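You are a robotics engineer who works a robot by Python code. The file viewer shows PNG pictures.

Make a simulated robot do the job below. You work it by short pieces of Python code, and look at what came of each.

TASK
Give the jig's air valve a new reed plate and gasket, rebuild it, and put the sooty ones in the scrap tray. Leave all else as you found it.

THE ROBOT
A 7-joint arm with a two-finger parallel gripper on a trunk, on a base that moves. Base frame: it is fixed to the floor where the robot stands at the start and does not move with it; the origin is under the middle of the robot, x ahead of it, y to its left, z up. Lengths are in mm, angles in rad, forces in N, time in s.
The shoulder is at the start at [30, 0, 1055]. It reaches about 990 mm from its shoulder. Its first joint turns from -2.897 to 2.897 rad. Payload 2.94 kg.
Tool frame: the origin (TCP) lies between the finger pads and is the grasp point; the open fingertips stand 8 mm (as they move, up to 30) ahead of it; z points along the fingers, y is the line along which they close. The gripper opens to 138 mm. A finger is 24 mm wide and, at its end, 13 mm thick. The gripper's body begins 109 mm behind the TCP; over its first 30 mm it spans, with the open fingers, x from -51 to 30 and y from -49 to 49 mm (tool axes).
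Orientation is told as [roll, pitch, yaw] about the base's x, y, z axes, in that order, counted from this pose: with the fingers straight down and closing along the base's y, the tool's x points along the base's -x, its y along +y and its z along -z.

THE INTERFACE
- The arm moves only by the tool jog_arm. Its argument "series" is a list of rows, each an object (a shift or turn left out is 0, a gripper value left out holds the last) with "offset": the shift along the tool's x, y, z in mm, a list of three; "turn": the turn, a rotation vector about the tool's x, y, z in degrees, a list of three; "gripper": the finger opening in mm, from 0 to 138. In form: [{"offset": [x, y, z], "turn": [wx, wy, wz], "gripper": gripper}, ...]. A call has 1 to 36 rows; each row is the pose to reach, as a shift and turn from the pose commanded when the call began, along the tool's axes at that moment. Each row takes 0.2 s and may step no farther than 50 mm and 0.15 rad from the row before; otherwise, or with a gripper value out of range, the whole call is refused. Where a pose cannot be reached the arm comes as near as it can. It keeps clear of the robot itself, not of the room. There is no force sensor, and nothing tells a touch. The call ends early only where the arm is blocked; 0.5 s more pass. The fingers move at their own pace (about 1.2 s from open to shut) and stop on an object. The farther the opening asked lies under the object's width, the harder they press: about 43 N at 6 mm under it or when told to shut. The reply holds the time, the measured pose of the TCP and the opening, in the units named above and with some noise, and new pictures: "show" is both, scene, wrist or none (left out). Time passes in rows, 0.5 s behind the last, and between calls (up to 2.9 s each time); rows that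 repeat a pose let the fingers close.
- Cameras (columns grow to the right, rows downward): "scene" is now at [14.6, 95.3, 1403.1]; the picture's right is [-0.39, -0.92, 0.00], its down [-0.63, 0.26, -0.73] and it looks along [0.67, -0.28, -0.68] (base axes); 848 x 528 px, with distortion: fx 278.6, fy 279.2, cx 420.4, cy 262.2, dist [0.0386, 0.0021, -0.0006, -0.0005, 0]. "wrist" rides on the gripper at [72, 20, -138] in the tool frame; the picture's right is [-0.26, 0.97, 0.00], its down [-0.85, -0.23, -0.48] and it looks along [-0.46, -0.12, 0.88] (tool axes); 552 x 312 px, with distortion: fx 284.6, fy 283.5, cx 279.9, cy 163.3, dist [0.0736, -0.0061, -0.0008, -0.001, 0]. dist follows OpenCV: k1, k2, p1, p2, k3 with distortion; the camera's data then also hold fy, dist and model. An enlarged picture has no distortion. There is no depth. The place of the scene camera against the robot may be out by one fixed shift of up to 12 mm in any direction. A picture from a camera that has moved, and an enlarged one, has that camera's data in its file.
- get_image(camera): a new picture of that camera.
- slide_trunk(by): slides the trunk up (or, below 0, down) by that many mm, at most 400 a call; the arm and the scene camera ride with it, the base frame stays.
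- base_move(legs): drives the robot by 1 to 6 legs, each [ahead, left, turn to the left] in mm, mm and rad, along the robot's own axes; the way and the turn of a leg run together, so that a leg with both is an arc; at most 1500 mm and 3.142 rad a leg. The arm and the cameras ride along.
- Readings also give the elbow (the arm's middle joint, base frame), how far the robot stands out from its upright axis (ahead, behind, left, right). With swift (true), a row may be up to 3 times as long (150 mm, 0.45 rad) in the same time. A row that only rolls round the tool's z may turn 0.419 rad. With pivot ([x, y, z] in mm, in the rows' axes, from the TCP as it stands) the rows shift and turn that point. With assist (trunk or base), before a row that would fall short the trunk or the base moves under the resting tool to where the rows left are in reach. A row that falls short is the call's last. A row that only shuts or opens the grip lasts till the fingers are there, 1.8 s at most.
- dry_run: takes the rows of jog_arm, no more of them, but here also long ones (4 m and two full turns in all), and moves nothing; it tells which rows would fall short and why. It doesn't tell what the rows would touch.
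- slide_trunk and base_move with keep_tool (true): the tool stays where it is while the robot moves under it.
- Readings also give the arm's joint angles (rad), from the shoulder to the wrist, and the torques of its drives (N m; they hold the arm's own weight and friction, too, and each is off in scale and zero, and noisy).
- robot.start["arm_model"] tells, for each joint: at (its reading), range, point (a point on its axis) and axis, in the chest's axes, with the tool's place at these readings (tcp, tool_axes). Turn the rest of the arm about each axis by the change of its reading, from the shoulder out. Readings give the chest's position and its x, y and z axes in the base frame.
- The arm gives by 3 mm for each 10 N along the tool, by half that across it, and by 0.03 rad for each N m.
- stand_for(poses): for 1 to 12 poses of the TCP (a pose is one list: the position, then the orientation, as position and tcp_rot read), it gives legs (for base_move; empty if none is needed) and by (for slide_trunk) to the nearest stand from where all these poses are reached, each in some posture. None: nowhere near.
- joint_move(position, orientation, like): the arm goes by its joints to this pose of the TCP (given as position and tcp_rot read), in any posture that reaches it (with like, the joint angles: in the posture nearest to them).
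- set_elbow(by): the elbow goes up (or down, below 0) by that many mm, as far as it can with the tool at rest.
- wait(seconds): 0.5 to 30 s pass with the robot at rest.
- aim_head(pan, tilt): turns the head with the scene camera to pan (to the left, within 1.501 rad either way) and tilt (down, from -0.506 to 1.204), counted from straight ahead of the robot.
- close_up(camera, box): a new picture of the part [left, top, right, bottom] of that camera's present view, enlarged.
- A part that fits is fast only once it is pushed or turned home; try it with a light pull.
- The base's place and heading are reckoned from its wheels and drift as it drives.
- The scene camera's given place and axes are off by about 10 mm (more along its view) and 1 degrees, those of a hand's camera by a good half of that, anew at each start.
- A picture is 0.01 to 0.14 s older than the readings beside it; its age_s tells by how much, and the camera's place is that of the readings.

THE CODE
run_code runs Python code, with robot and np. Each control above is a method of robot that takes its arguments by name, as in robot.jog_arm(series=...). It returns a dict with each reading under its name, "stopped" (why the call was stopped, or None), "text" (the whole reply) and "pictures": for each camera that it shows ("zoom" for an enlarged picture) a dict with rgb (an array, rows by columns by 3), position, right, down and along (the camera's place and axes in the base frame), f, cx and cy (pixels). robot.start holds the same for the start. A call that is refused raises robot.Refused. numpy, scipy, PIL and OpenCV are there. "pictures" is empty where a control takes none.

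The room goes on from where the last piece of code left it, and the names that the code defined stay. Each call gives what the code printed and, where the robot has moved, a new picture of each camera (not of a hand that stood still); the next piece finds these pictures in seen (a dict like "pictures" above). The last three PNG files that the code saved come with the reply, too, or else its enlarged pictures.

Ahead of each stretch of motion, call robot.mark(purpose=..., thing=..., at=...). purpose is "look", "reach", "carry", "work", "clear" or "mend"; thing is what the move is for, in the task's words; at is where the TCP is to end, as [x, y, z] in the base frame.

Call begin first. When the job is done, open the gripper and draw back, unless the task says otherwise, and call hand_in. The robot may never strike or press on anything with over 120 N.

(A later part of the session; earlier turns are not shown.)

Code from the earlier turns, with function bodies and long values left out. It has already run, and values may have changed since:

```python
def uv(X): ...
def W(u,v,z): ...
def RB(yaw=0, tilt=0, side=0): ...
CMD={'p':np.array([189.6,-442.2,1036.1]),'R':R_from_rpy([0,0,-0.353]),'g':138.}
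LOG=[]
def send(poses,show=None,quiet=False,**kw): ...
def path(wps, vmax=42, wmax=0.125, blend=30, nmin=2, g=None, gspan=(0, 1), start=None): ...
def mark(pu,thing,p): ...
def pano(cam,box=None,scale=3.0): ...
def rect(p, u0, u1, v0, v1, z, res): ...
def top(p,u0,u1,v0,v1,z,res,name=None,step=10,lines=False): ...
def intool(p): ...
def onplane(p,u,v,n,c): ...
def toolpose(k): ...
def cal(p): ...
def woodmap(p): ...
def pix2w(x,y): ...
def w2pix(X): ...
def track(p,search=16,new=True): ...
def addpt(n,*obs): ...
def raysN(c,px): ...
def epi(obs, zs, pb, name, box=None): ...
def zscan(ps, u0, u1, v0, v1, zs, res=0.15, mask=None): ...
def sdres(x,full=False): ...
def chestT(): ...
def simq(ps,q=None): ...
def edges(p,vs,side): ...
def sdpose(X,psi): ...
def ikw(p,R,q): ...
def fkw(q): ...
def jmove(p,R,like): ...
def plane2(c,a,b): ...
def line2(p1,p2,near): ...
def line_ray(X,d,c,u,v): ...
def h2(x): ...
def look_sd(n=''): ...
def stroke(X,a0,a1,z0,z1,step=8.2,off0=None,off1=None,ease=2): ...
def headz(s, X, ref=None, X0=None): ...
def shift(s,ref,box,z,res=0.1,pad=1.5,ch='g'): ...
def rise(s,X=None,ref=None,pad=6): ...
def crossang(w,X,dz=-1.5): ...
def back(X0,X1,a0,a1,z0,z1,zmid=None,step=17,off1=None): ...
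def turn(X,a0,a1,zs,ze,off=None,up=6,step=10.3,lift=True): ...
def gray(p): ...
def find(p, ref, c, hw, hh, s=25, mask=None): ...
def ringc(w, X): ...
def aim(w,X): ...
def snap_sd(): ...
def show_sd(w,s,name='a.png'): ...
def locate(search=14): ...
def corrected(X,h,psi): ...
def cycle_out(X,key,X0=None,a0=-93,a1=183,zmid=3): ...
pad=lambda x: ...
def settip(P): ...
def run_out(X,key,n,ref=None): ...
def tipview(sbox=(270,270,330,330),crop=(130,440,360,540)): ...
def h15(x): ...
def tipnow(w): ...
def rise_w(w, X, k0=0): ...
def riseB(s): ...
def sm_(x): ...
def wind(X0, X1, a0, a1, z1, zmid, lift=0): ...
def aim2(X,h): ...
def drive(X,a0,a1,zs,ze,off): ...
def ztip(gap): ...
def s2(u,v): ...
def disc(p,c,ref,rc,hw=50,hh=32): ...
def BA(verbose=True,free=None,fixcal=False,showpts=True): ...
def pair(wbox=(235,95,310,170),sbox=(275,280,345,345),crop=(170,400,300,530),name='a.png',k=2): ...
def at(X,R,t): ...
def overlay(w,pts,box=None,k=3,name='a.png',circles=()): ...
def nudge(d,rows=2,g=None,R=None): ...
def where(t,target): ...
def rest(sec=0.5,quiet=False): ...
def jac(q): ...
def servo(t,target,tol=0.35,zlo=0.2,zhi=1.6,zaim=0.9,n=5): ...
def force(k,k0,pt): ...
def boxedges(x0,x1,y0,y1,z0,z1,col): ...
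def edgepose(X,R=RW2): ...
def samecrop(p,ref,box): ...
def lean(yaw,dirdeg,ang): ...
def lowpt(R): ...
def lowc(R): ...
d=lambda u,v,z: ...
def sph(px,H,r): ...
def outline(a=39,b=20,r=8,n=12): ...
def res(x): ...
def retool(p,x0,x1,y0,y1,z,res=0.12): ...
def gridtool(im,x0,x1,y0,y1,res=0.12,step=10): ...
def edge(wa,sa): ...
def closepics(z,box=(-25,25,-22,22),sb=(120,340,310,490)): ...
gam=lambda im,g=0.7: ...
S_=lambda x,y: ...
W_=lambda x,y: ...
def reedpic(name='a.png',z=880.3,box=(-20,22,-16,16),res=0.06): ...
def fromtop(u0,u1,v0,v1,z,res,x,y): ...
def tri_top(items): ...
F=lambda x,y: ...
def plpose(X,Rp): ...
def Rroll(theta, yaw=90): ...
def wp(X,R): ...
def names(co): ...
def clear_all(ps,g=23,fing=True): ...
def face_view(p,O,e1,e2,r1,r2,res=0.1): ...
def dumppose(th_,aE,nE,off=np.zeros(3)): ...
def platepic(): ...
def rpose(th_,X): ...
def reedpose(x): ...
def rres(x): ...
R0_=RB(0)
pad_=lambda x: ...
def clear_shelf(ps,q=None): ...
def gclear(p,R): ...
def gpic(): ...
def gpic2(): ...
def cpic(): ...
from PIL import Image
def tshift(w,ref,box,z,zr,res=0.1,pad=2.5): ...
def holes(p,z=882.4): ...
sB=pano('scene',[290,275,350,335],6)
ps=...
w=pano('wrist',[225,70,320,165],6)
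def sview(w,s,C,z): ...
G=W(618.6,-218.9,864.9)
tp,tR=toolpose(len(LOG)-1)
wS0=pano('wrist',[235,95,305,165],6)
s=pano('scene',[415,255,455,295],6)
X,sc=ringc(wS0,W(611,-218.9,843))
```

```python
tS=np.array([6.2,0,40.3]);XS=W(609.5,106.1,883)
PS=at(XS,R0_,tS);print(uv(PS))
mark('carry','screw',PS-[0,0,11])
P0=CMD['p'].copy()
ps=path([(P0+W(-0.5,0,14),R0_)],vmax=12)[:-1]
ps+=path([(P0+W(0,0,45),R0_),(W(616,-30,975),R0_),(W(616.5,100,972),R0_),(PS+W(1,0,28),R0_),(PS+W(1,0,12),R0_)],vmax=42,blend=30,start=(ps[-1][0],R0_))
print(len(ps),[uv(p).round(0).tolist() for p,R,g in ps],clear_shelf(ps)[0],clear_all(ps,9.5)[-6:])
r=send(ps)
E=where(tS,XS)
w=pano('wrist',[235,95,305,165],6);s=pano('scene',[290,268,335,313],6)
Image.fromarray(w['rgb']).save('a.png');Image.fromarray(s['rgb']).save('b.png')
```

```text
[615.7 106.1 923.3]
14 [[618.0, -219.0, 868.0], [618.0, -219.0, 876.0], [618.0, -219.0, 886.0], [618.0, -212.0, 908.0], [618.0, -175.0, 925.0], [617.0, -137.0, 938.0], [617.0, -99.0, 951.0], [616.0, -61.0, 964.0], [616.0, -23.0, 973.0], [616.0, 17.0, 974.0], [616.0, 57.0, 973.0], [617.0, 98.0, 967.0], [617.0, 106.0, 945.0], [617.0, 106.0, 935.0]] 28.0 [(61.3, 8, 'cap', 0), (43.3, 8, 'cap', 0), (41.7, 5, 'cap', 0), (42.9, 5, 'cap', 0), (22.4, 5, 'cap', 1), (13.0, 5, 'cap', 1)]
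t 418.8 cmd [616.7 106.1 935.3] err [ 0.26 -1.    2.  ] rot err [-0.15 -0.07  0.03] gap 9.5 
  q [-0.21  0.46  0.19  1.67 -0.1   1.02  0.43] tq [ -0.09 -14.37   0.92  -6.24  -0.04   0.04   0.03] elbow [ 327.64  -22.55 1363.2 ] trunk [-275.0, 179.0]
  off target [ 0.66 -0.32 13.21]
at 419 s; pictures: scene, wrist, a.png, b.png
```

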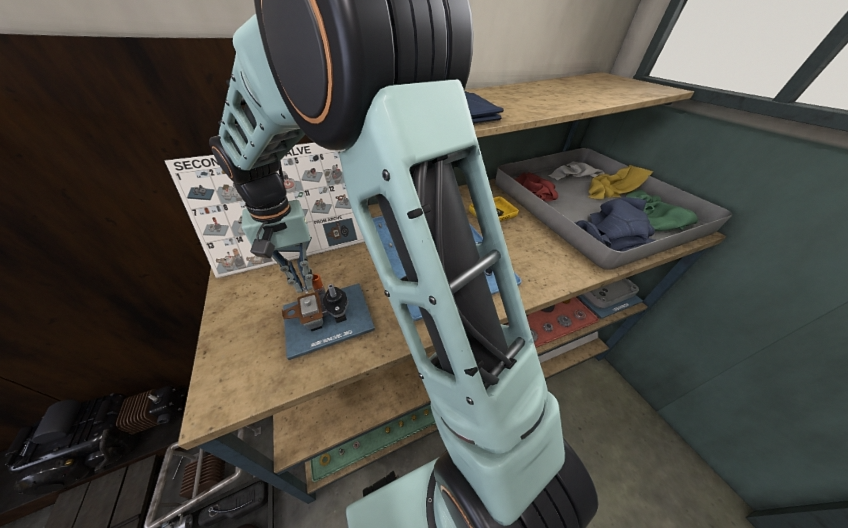

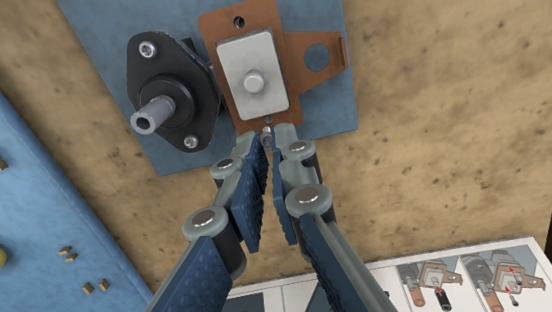

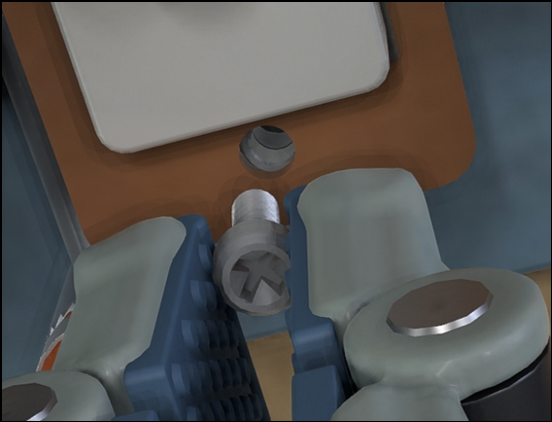

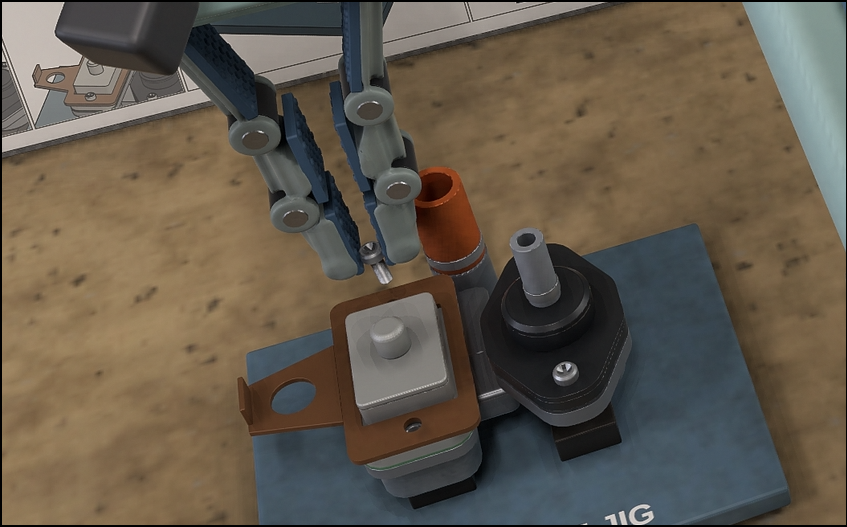

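```python
a=gridtool(gam(retool(w,-2,14,-8,8,40.3,0.04)),-2,14,-8,8,0.04,2)
b=gridtool(gam(retool(w,-2,14,-8,8,21.3,0.04)),-2,14,-8,8,0.04,2)
c=gam(top(cal(w),601.5,617.5,98.2,114.2,882.7,0.04,None,2))
tp,tR=toolpose(len(LOG)-1);Ee=uv(tp+tR@tS);print(Ee)
d=gam(top(cal(s),Ee[0]-8,Ee[0]+8,Ee[1]-8,Ee[1]+8,Ee[2],0.04,None,2))
e=gam(top(cal(s),Ee[0]-8,Ee[0]+8,Ee[1]-8,Ee[1]+8,Ee[2]+19,0.04,None,2))
f=gam(top(cal(w),541.5,557.5,98.2,114.2,882.7,0.04,None,2))
Image.fromarray(np.vstack([np.hstack([x[:400,:400] for x in(a,b,c)]),np.hstack([x[:400,:400] for x in(d,e,f)])])).save('a.png')
```

```text
[610.16 105.78 896.21]
at 419 s; pictures: a.png
```

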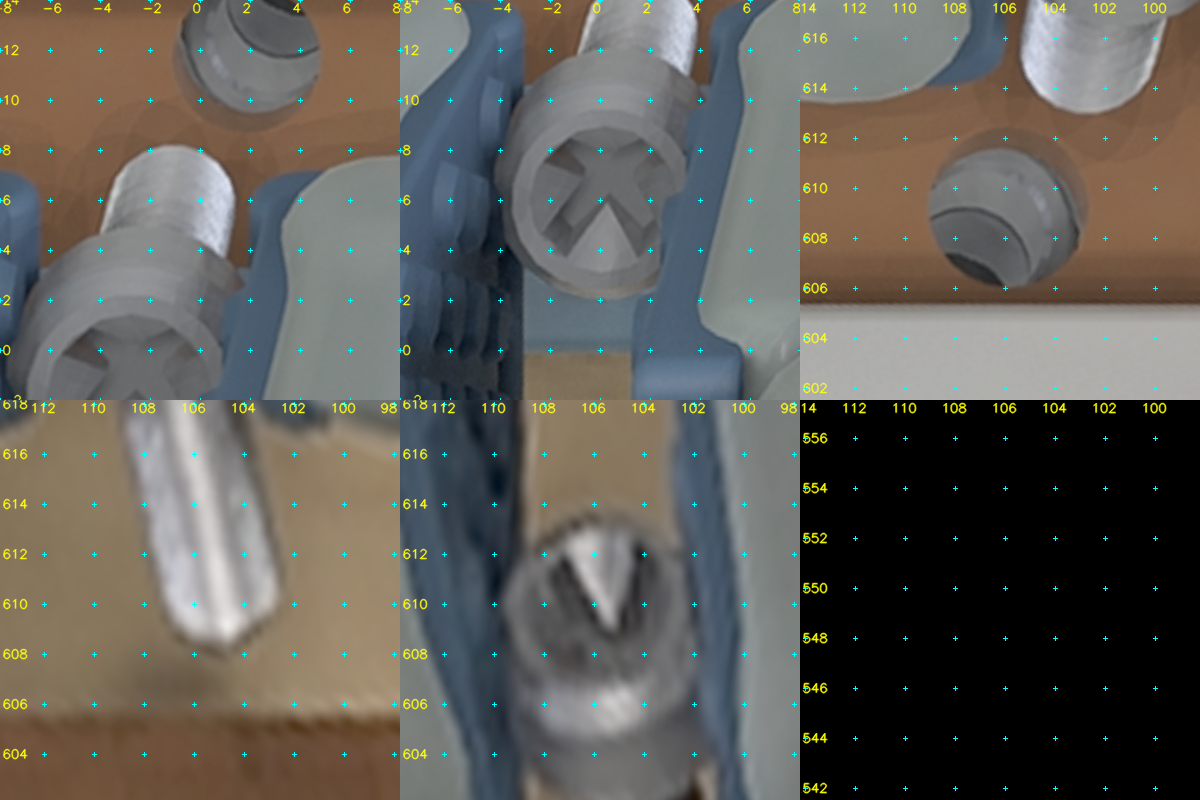

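```python
tS=np.array([5.7,-1.0,40.3]);XS=W(609.35,106.05,883)
tp,tR=toolpose(len(LOG)-1);e=XS+[0,0,1.2]-(tp+tR@tS);print(uv(e))
G=CMD['p']+e+W(0,0.2,0)
r=send(path([(G,R0_)],vmax=8));k0=len(LOG)-1
E=where(tS,XS)
w=pano('wrist',[235,95,305,165],6);s=pano('scene',[290,268,335,313],6)
Image.fromarray(w['rgb']).save('a.png');Image.fromarray(s['rgb']).save('b.png')
```

```text
[ -1.31   1.27 -12.01]
t 420.0 cmd [615.39 107.57 923.29] err [-0.74  0.62  0.21] rot err [-0.15 -0.07  0.03] gap 9.5 
  q [-0.21  0.47  0.19  1.69 -0.1   0.99  0.44] tq [ -0.1  -14.93   1.14  -5.54  -0.06   0.02   0.03] elbow [ 330.26  -23.3  1357.9 ] trunk [-275.0, 179.0]
  off target [-0.91  0.89  0.38]
at 420 s; pictures: scene, wrist, a.png, b.png
```

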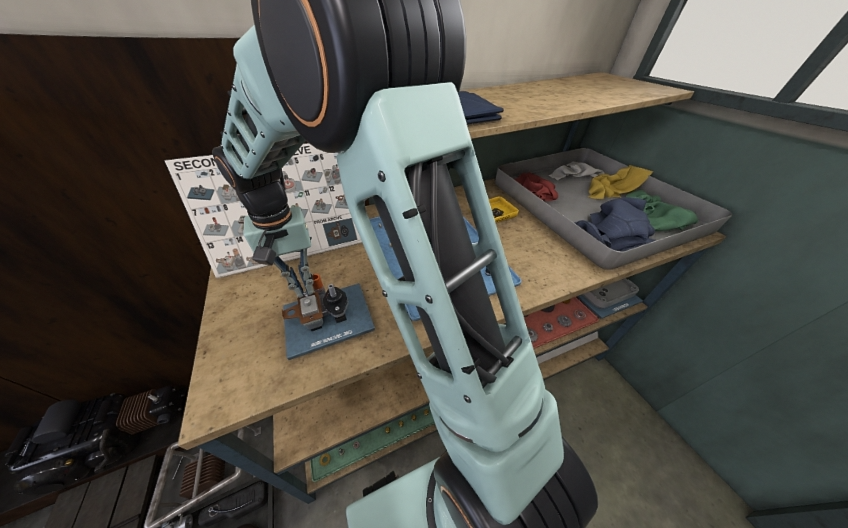

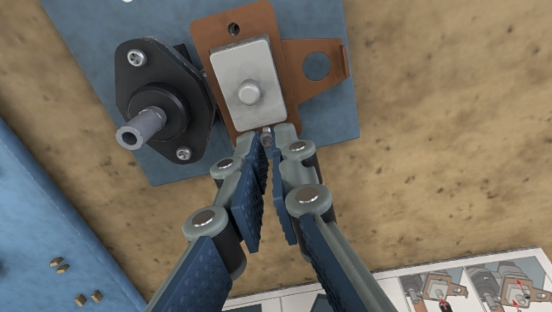

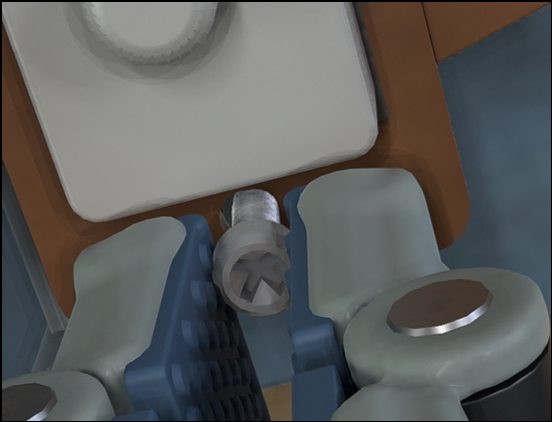

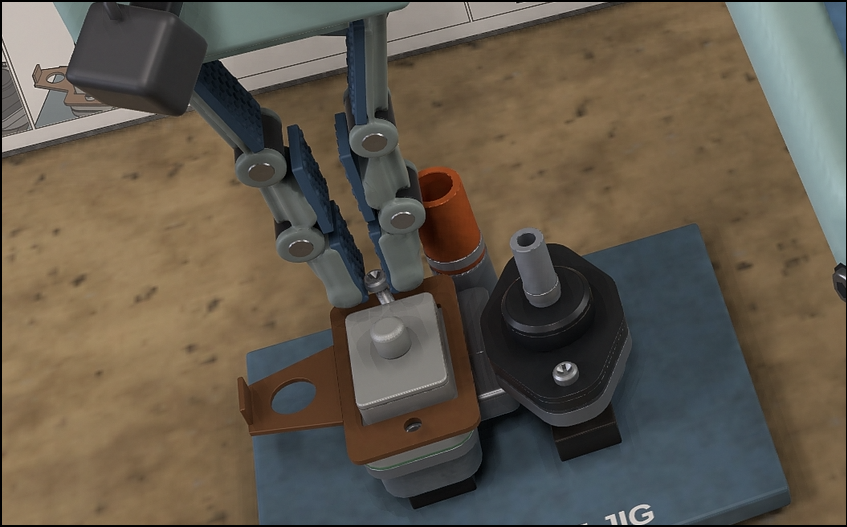

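```python
G=CMD['p']+W(0.9,-0.85,0)
r=send([(G,R0_,None),(G+W(0,0,-1),R0_,None),(G+W(0,0,-3),R0_,None),(G+W(0,0,-5),R0_,None)])
E=where(tS,XS);print(force(len(LOG)-1,k0,tS))
w=pano('wrist',[235,95,305,165],6);s=pano('scene',[290,268,335,313],6)
Image.fromarray(w['rgb']).save('a.png');Image.fromarray(s['rgb']).save('b.png')
```

```text
t 421.1 cmd [616.29 106.72 918.29] err [0.19 0.55 0.41] rot err [-0.15 -0.07  0.03] gap 9.5 
  q [-0.21  0.48  0.19  1.69 -0.11  0.98  0.44] tq [ -0.27 -15.16   0.89  -5.78  -0.1    0.02   0.06] elbow [ 333.07  -21.09 1358.6 ] trunk [-275.0, 179.0]
  off target [ 0.16  0.67 -4.79]
(array([-0.05,  0.12, -0.55]), array([0.09, 0.1 , 0.55]))
at 421 s; pictures: scene, wrist, a.png, b.png
```

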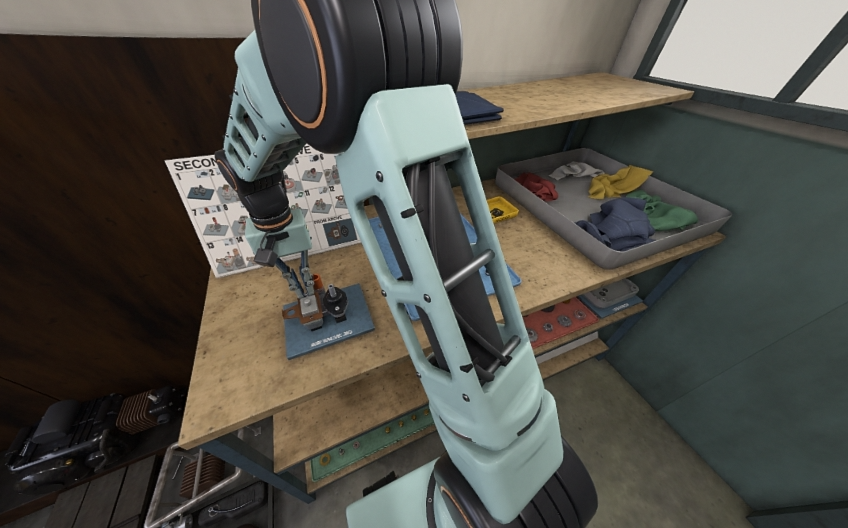

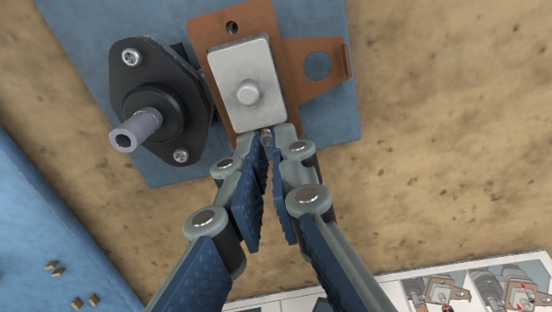

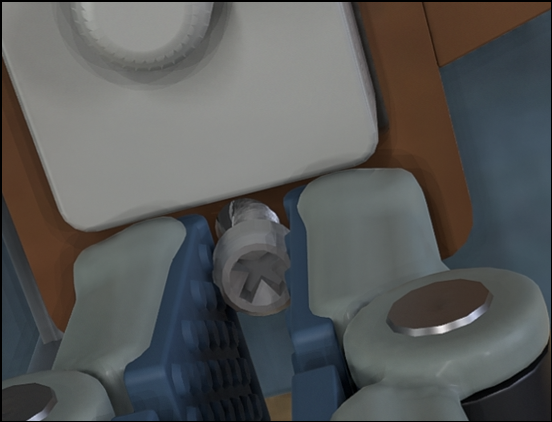

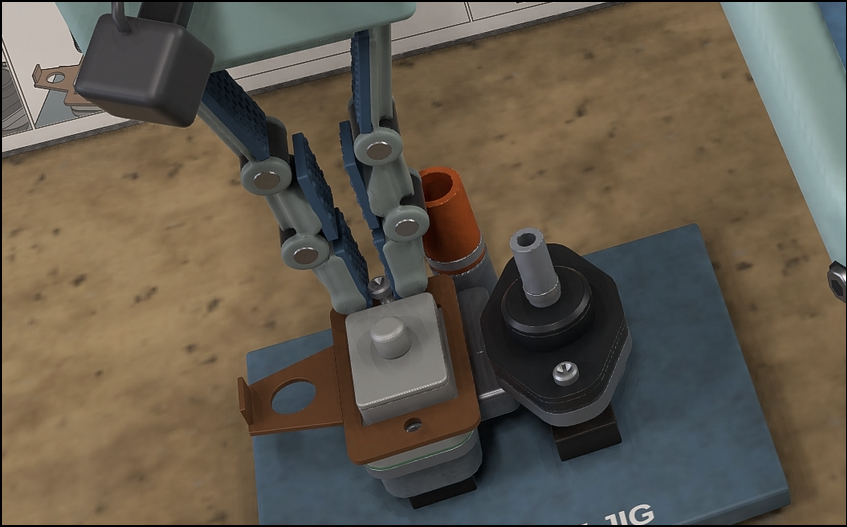

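```python
G=CMD['p']+W(-0.1,-0.9,-6.7)
r=send(path([(G,R0_)],vmax=4))
E=where(tS,XS);print(force(len(LOG)-1,k0,tS))
w=pano('wrist',[235,95,305,165],6);s=pano('scene',[290,268,335,313],6)
Image.fromarray(w['rgb']).save('a.png');Image.fromarray(s['rgb']).save('b.png')
```

```text
t 422.2 cmd [616.19 105.82 911.59] err [-0.32  0.79  0.41] rot err [-0.04 -0.11  0.03] gap 8.8 
  q [-0.21  0.49  0.19  1.7  -0.1   0.96  0.44] tq [ -0.17 -15.17   0.49  -5.56  -0.35   0.24   0.04] elbow [ 336.95  -19.77 1358.1 ] trunk [-275.0, 179.0]
  off target [  0.47  -0.53 -11.54]
(array([ 0.57,  0.91, -0.77]), array([-0.22,  1.05,  0.77]))
at 422 s; pictures: scene, wrist, a.png, b.png
```

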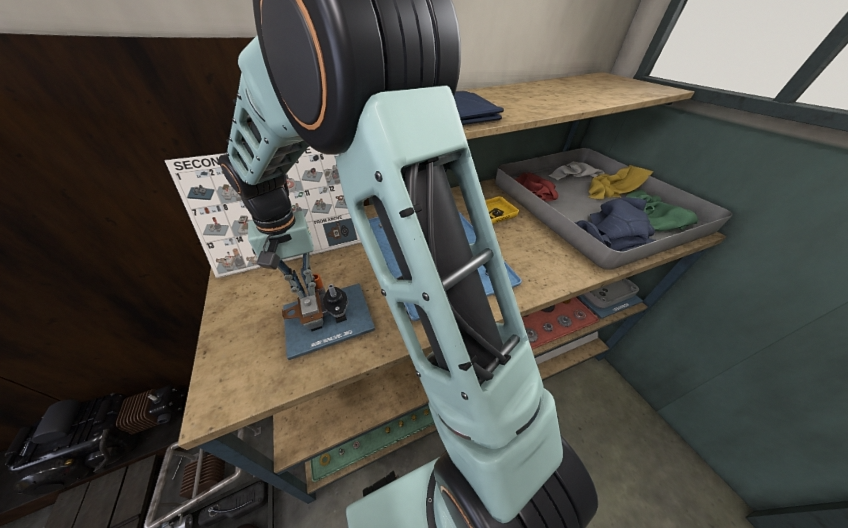

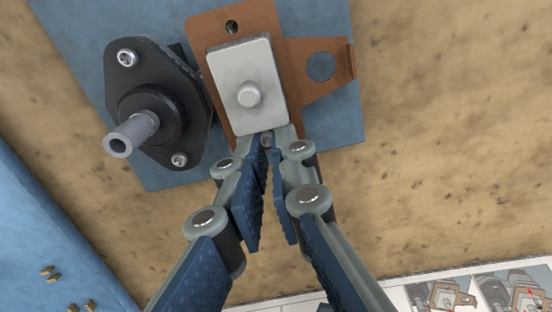

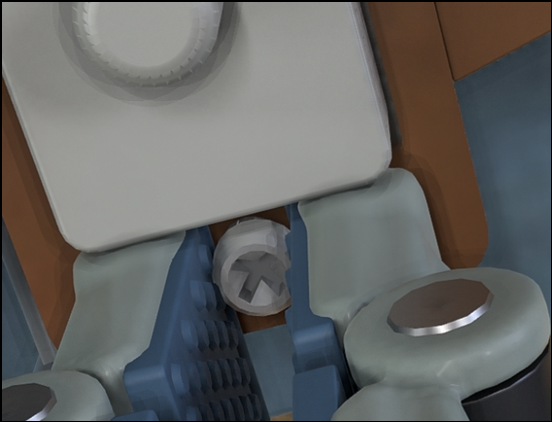

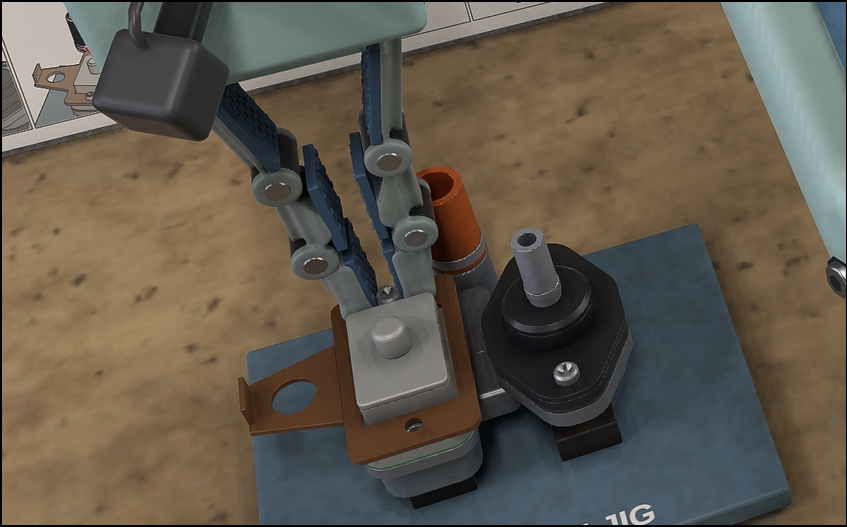

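```python
P0=CMD['p'].copy()
mark('clear','screw',P0+W(0,0,55))
r=send([(P0,R0_,13.5),(P0+W(0,0.3,0),R0_,13.5)]+path([(P0+W(0.3,0.5,34),R0_)],vmax=14,start=(P0+W(0,0.3,0),R0_)))
locate()
w=pano('wrist',[235,85,305,155],6);s=pano('scene',[290,268,335,313],6)
Image.fromarray(w['rgb']).save('a.png');Image.fromarray(s['rgb']).save('b.png')
for z in(889,890,891): X,sc=ringc(w,W(609.4,106.2,z));print(uv(X),sc)
print(shift(s,sB,(555,585,132,156),882.5,ch='s'),shift(s,sB,(560,600,35,70),890,ch='g'))
```

```text
t 424.2 cmd [616.49 106.32 945.59] err [-2.17  0.15  0.21] rot err [-0.04 -0.11  0.03] gap 13.8 
  q [-0.21  0.45  0.19  1.67 -0.09  1.04  0.43] tq [ -0.55 -14.96   1.    -5.79  -0.13   0.1    0.05] elbow [ 324.51  -24.77 1363.7 ] trunk [-275.0, 179.0]
[609.85 106.55 889.  ] 34.96879577636719
[609.45 106.7  890.  ] 34.21978759765625
[609.1  106.95 891.  ] 35.52574157714844
[-0.1  -0.42  0.99] [-0.07 -0.07  0.98]
at 424 s; pictures: scene, wrist, a.png, b.png
```

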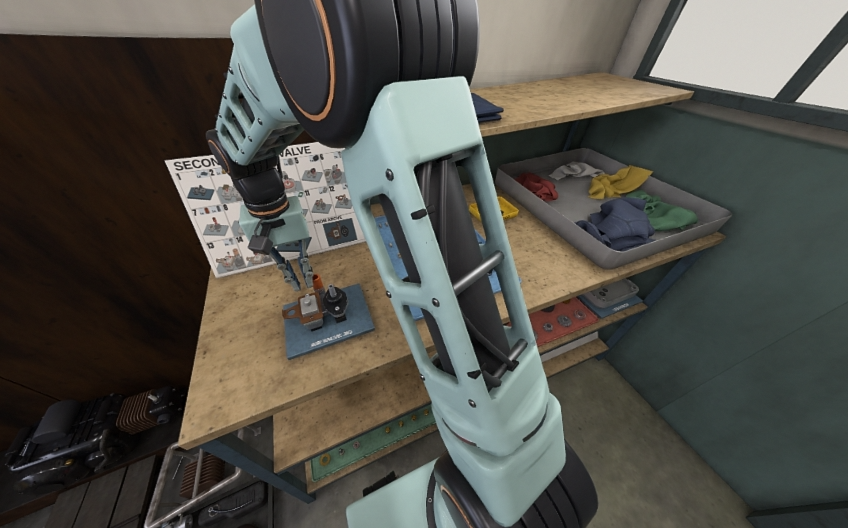

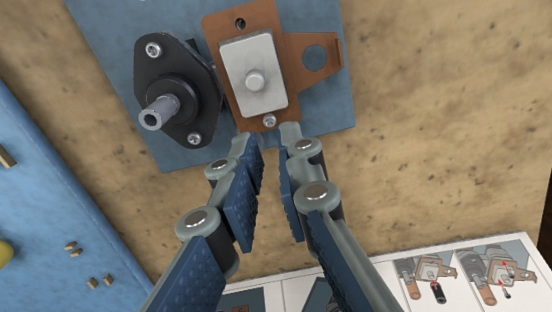

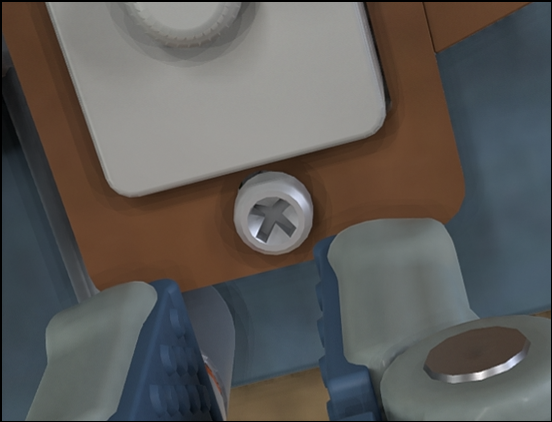

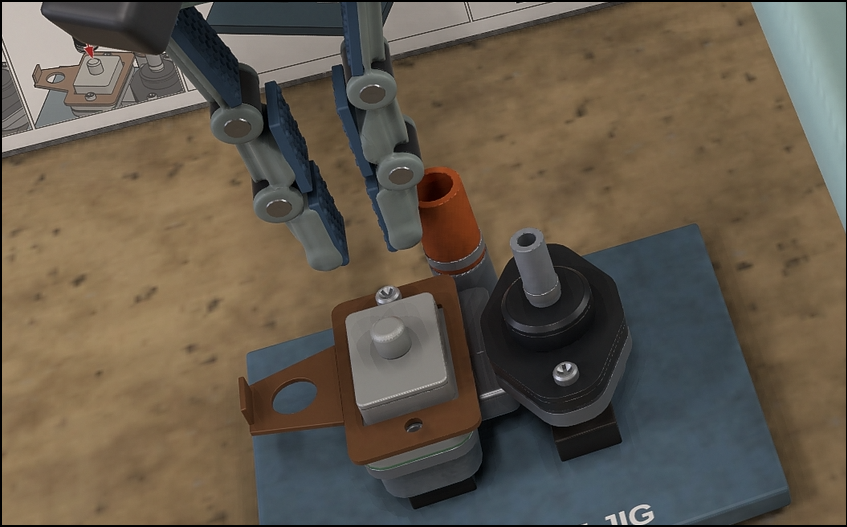

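```python
R90=RB(90)
G=W(581.6,-212.6,864.9)
mark('reach','screw',G)
ps=path([(W(612,96,982),RB(5)),(W(598,0,982),RB(35)),(W(582,-195,935),RB(88)),(G+W(0,0,34),R90),(G+W(0,0,16),R90)],vmax=44,wmax=0.14,blend=40,g=15)
print(len(ps),clear_shelf(ps)[0],min(clear_all(ps,15)))
r=send(ps)
locate();tp,tR=toolpose(len(LOG)-1);print(uv(tp))
w=pano('wrist',[225,70,320,165],6);s=pano('scene',[400,245,460,300],6)
X,sc=ringc(w,W(581,-218.7,843));print(uv(X),sc,tR.T@(X-tp))
Image.fromarray(w['rgb']).save('a.png');Image.fromarray(s['rgb']).save('b.png')
```

```text
15 69.4 (26.3, 5, 'cap', 5)
t 427.6 cmd [ 581.6 -212.6  880.9] err [-1.4   2.31  0.7 ] rot err [0.15 0.07 0.1 ] gap 14.9 
  q [ 0.52  0.44  0.25  1.9  -0.14  0.83 -1.76] tq [ -0.47 -14.33   0.93  -5.02  -0.2   -0.02   0.07] elbow [ 305.26 -151.41 1365.  ] trunk [-275.0, 179.0]
[ 579.81 -210.84  881.13]
[ 580.55 -218.15  843.  ] 37.39508819580078 [ 7.35 -0.82 38.12]
at 428 s; pictures: scene, wrist, a.png, b.png
```

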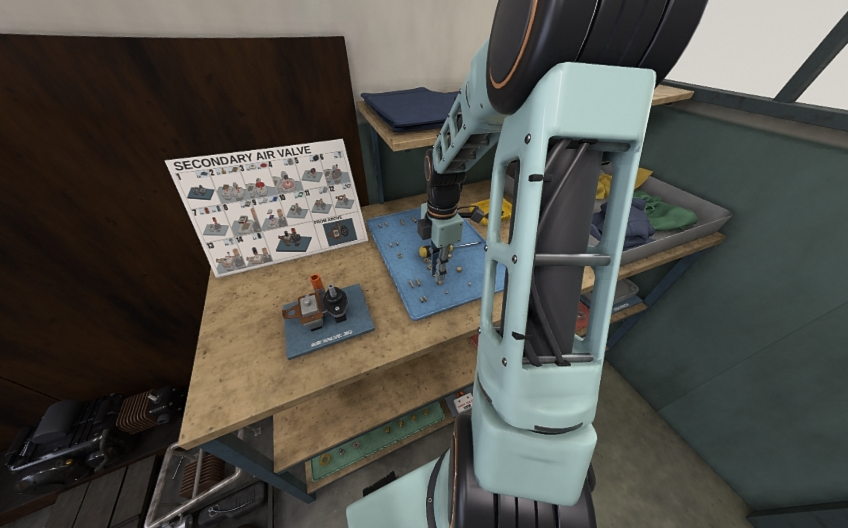

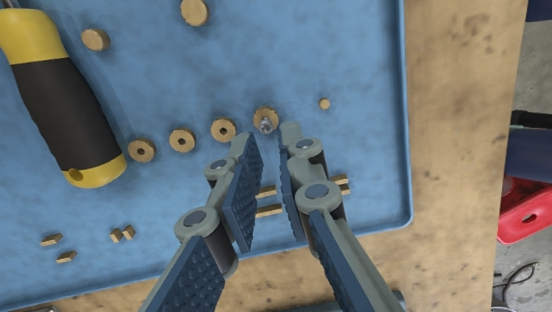

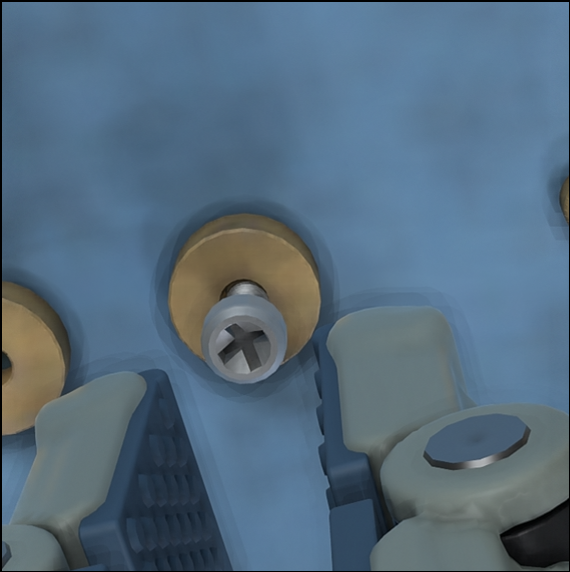

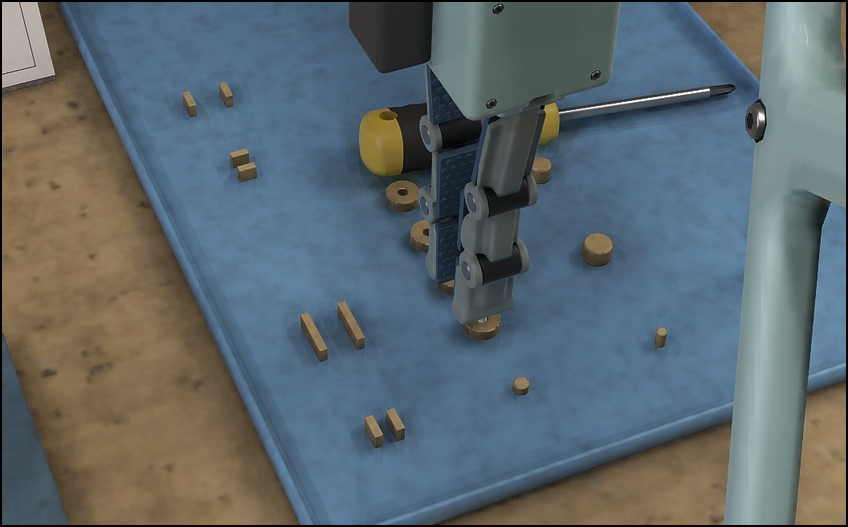

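```python
G=CMD['p']+W(0.8,-1.2,-16.2)
r=send(path([(G,R90)],vmax=12)+[(G,R90,None),(G,R90,0)])
locate();tp,tR=toolpose(len(LOG)-1);print(uv(tp))
w=pano('wrist',[235,95,305,165],6)
a=gridtool(gam(retool(w,-2,14,-8,8,tp[2]-829.2,0.04)),-2,14,-8,8,0.04,2)
b=gridtool(gam(retool(w,-2,14,-8,8,tp[2]-843,0.04)),-2,14,-8,8,0.04,2)
Image.fromarray(w['rgb']).save('a.png');Image.fromarray(np.hstack([a,b])).save('b.png')
```

```text
t 429.2 cmd [ 582.4 -213.8  864.7] err [0.02 0.38 0.4 ] rot err [-0.39 -0.22  0.1 ] gap 8.8 
  q [ 0.52  0.47  0.24  1.91 -0.16  0.78 -1.75] tq [ -0.09 -14.35   1.29  -5.08  -0.09   0.09   0.03] elbow [ 313.73 -155.32 1358.8 ] trunk [-275.0, 179.0]
[ 581.47 -212.9   865.05]
at 429 s; pictures: scene, wrist, a.png, b.png
```

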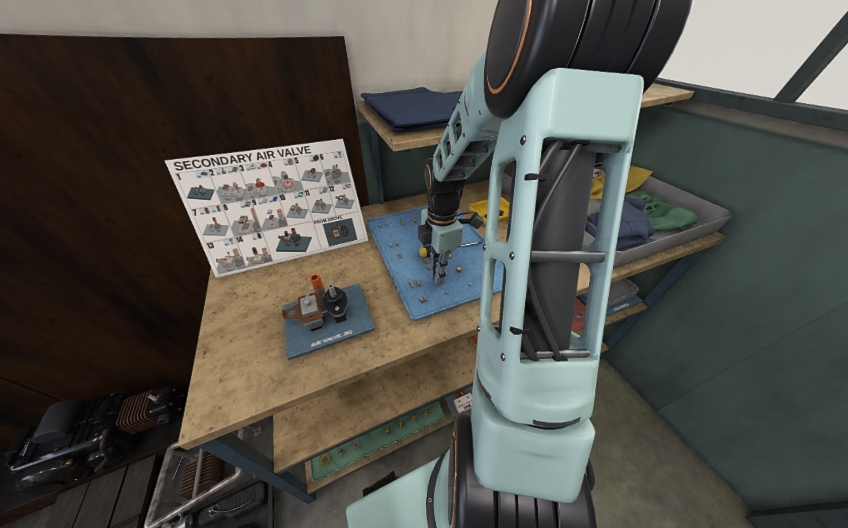

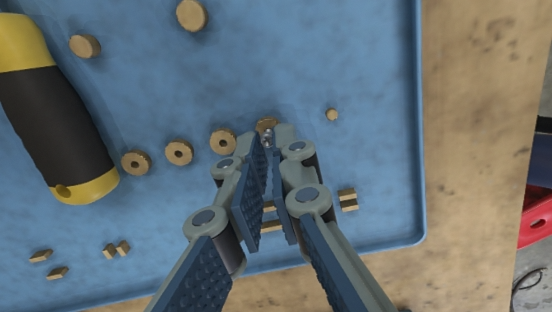

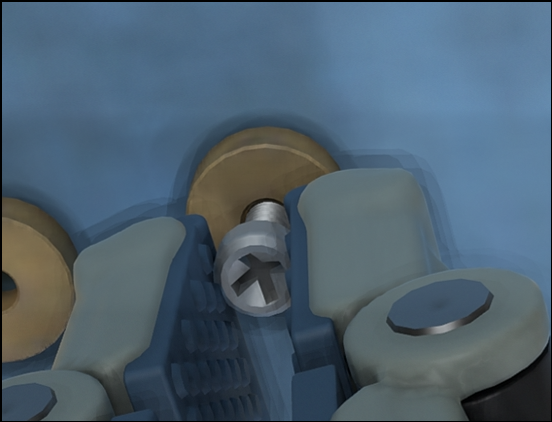

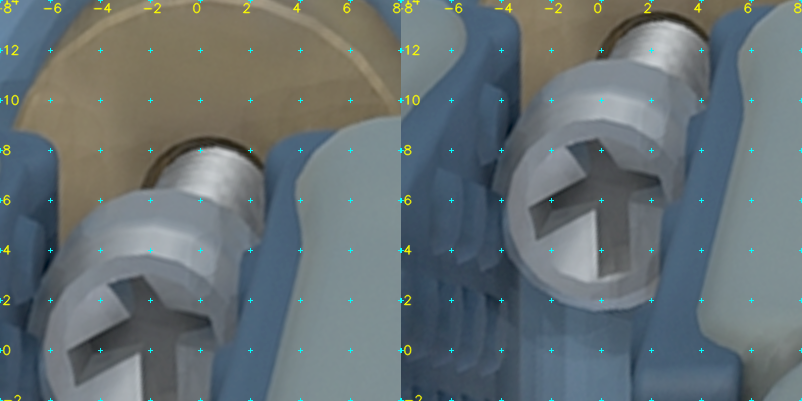

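```python
R180=RB(179.9)
tS=np.array([5.6,0.3,40.9]);XS=W(549.3,105.8,883)
PS=at(XS,R180,tS);print(uv(PS))
mark('carry','screw',PS-[0,0,11])
P0=CMD['p'].copy()
ps=path([(P0+W(-0.5,0,14),R90)],vmax=12)[:-1]
ps+=path([(P0+W(-2,4,45),RB(93)),(W(552,-50,962),RB(138)),(W(544,92,962),RB(177)),(PS+W(0.7,0,24),R180),(PS+W(0.7,0,10),R180)],vmax=42,wmax=0.14,blend=30,start=(ps[-1][0],R90))
m,qs=clear_shelf(ps)
print(len(ps),[uv(p).round(0).tolist() for p,R,g in ps],m,qs[-1],min(clear_all(ps,9.5)))
r=send(ps)
E=where(tS,XS)
w=pano('wrist',[235,95,305,165],6);s=pano('scene',[290,285,335,330],6)
Image.fromarray(w['rgb']).save('a.png');Image.fromarray(s['rgb']).save('b.png')
a=gridtool(gam(retool(w,-2,14,-8,8,40.9,0.04)),-2,14,-8,8,0.04,2)
b=gridtool(gam(retool(w,-2,14,-8,8,22,0.04)),-2,14,-8,8,0.04,2)
c=gam(top(cal(w),541.5,557.5,98.2,114.2,882.7,0.04,None,2))
Ee=uv(E);print(Ee)
d=gam(top(cal(s),Ee[0]-8,Ee[0]+8,Ee[1]-8,Ee[1]+8,Ee[2],0.04,None,2))
e=gam(top(cal(s),541.5,557.5,98.2,114.2,882.7,0.04,None,2))
f=gam(top(cal(w),541.5,557.5,98.2,114.2,878.5,0.04,None,2))
Image.fromarray(np.vstack([np.hstack([x[:400,:400] for x in(a,b,c)]),np.hstack([x[:400,:400] for x in(d,e,f)])])).save('c.png')
```

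```text
[543.7  106.11 923.9 ]
17 [[582.0, -214.0, 868.0], [582.0, -214.0, 875.0], [582.0, -213.0, 885.0], [580.0, -207.0, 904.0], [575.0, -180.0, 919.0], [570.0, -154.0, 928.0], [566.0, -127.0, 937.0], [561.0, -101.0, 945.0], [556.0, -74.0, 954.0], [553.0, -48.0, 960.0], [550.0, -20.0, 962.0], [549.0, 7.0, 962.0], [547.0, 34.0, 962.0], [546.0, 61.0, 962.0], [544.0, 93.0, 958.0], [544.0, 106.0, 943.0], [544.0, 106.0, 934.0]] 83.7 [ 0.18  0.37  0.71  1.92 -0.3   0.96 -2.47  0.    0.  ] (13.9, 5, 'cap', 5)
t 433.0 cmd [544.4  106.11 933.9 ] err [-2.38  1.68 -2.1 ] rot err [ 0.06 -0.33  0.04] gap 8.8 
  q [ 0.18  0.36  0.7   1.93 -0.29  0.94 -2.47] tq [ -0.2  -11.65   2.31  -5.76  -0.13   0.14   0.07] elbow [ 295.92  -74.18 1382.8 ] trunk [-275.0, 179.0]
  off target [-1.22  0.26  8.36]
[548.08 106.06 891.36]
at 433 s; pictures: scene, wrist, a.png, b.png, c.png
```

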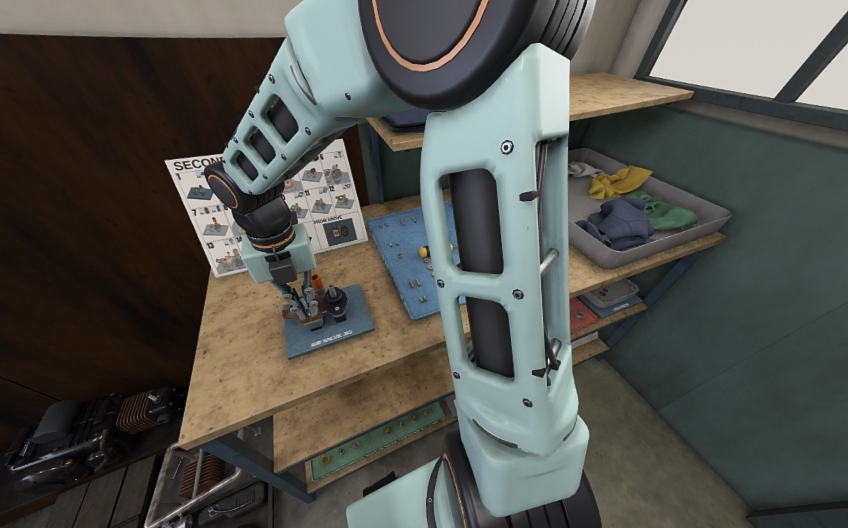

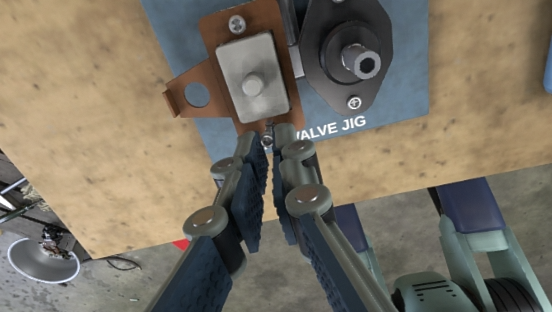

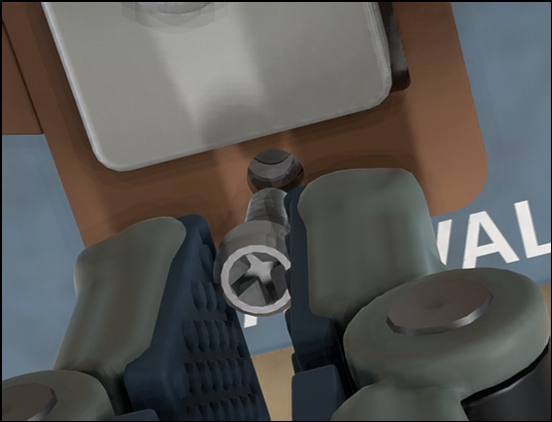

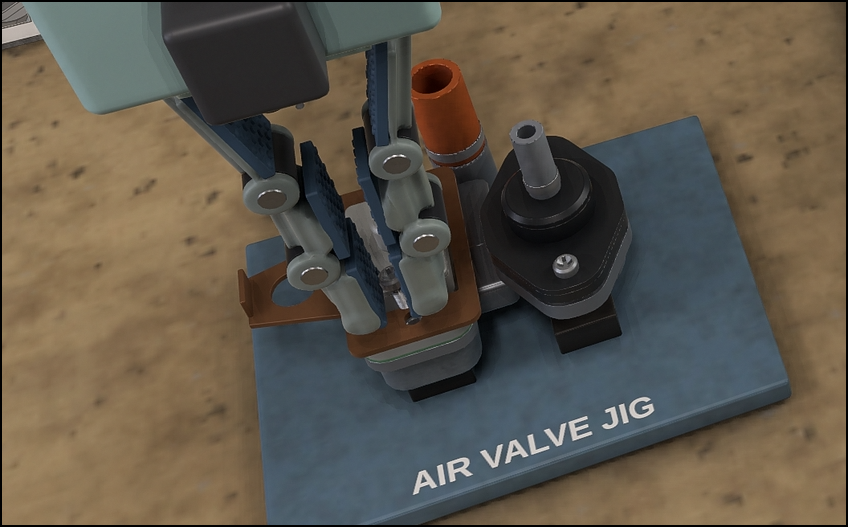

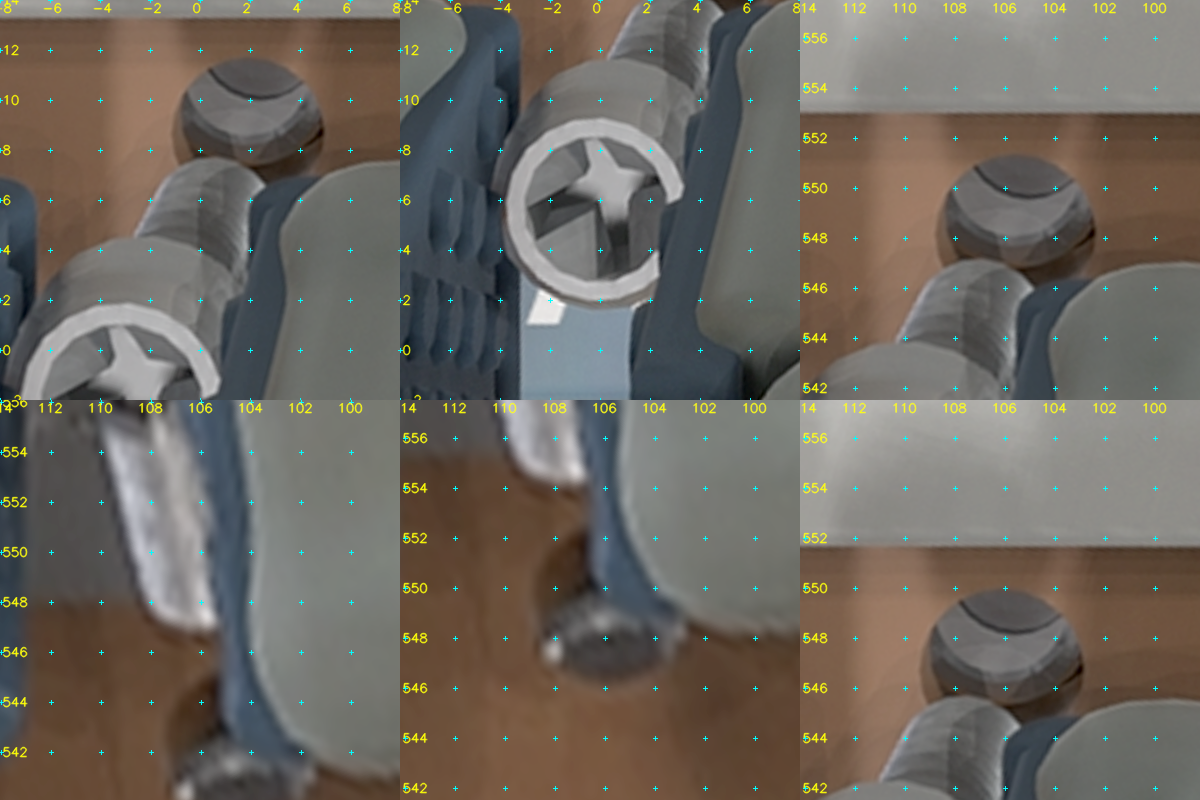

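```python
tS=np.array([5.55,0.6,40.0]);XS=W(548.7,105.8,883)
tp,tR=toolpose(len(LOG)-1);e=XS+[0,0,1.0]-(tp+tR@tS);print(uv(e))
G=CMD['p']+e+W(0,0,-0.6)
r=send(path([(G,R180)],vmax=8));k0=len(LOG)-1
E=where(tS,XS)
w=pano('wrist',[235,95,305,165],6);s=pano('scene',[290,285,335,330],6)
Image.fromarray(w['rgb']).save('a.png');Image.fromarray(s['rgb']).save('b.png')
c=gam(top(cal(w),541.5,557.5,98.2,114.2,883,0.04,None,2));e=gam(top(cal(s),541.5,557.5,98.2,114.2,883,0.04,None,2))
Image.fromarray(np.hstack([c,e])).save('c.png')
```

```text
[ 0.67  0.04 -8.26]
t 434.0 cmd [545.08 106.15 925.04] err [-1.9   1.1   0.26] rot err [ 0.06 -0.33  0.04] gap 8.8 
  q [ 0.17  0.38  0.7   1.94 -0.3   0.93 -2.46] tq [  0.4  -11.9    2.1   -5.23  -0.05  -0.07  -0.04] elbow [ 302.49  -72.94 1380.4 ] trunk [-275.0, 179.0]
  off target [ 0.66 -0.31  1.52]
at 434 s; pictures: scene, wrist, a.png, b.png, c.png
```

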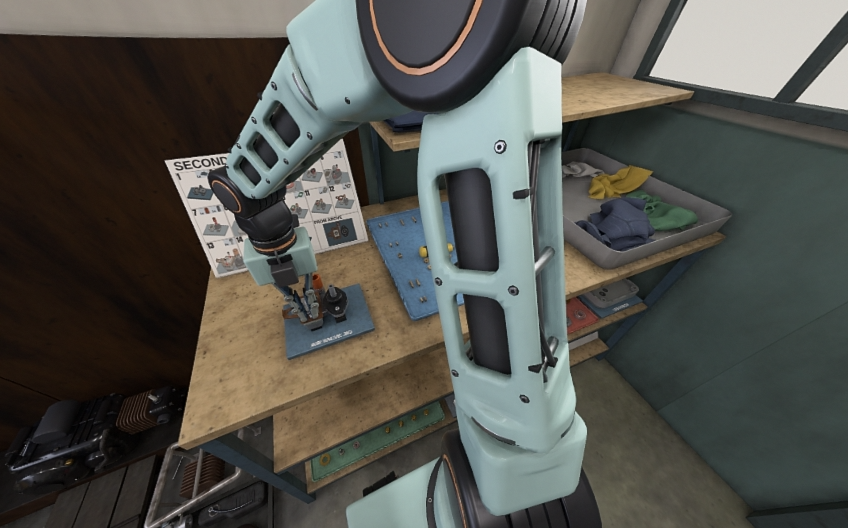

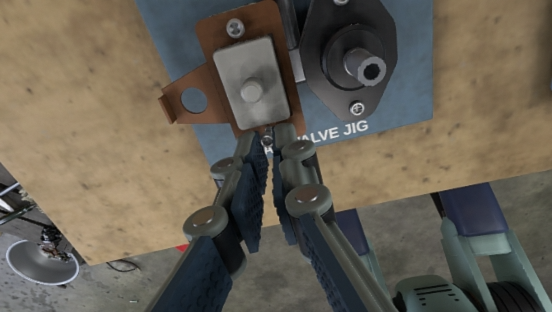

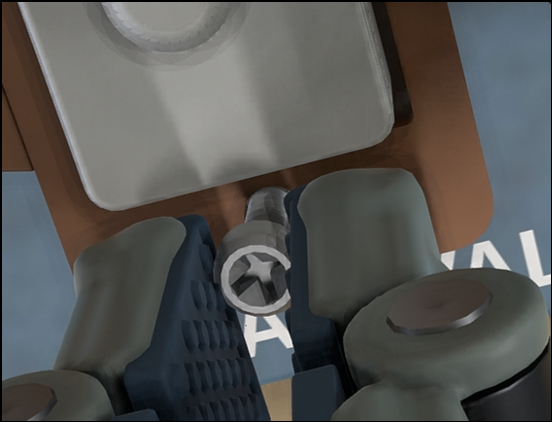

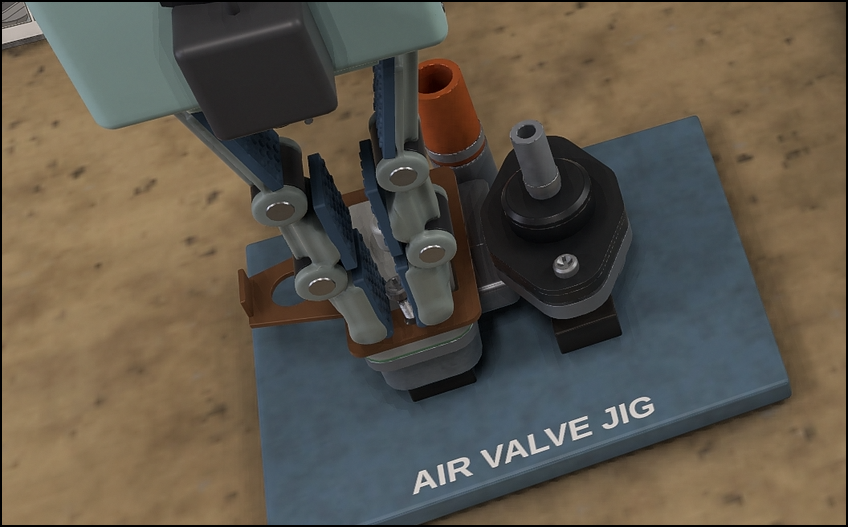

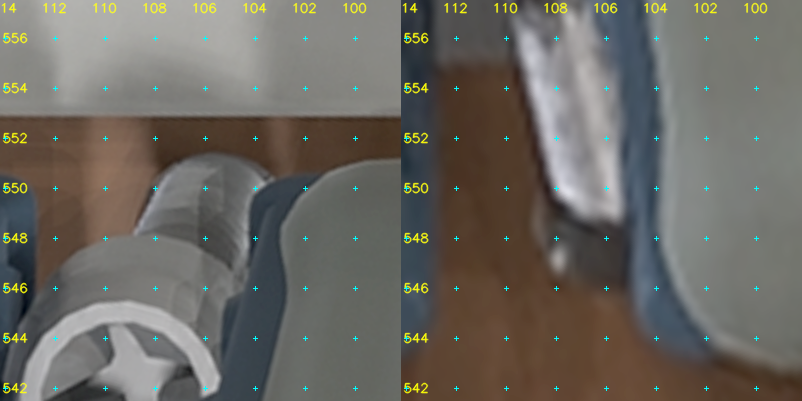

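```python
G=CMD['p']+W(-1.0,0.4,0)
r=send([(G,R180,None),(G+W(0,0,-1),R180,None),(G+W(0,0,-3),R180,None),(G+W(0,0,-5),R180,None),(G+W(0,0,-6.5),R180,None)])
E=where(tS,XS);print(force(len(LOG)-1,k0,tS))
w=pano('wrist',[235,95,305,165],6);s=pano('scene',[290,285,335,330],6)
Image.fromarray(w['rgb']).save('a.png');Image.fromarray(s['rgb']).save('b.png')
```

```text
t 435.3 cmd [544.08 106.55 918.54] err [-1.82  0.89 -1.14] rot err [ 0.06 -0.51 -0.13] gap 8.8 
  q [ 0.16  0.39  0.69  1.95 -0.31  0.91 -2.45] tq [ -0.26 -11.72   2.35  -5.04  -0.14   0.08   0.05] elbow [ 305.15  -70.89 1381.2 ] trunk [-275.0, 179.0]
  off target [-0.44  0.51 -4.62]
(array([ 0.44, -0.11, -0.06]), array([ 0.45, -0.05,  0.07]))
at 435 s; pictures: scene, wrist, a.png, b.png
```

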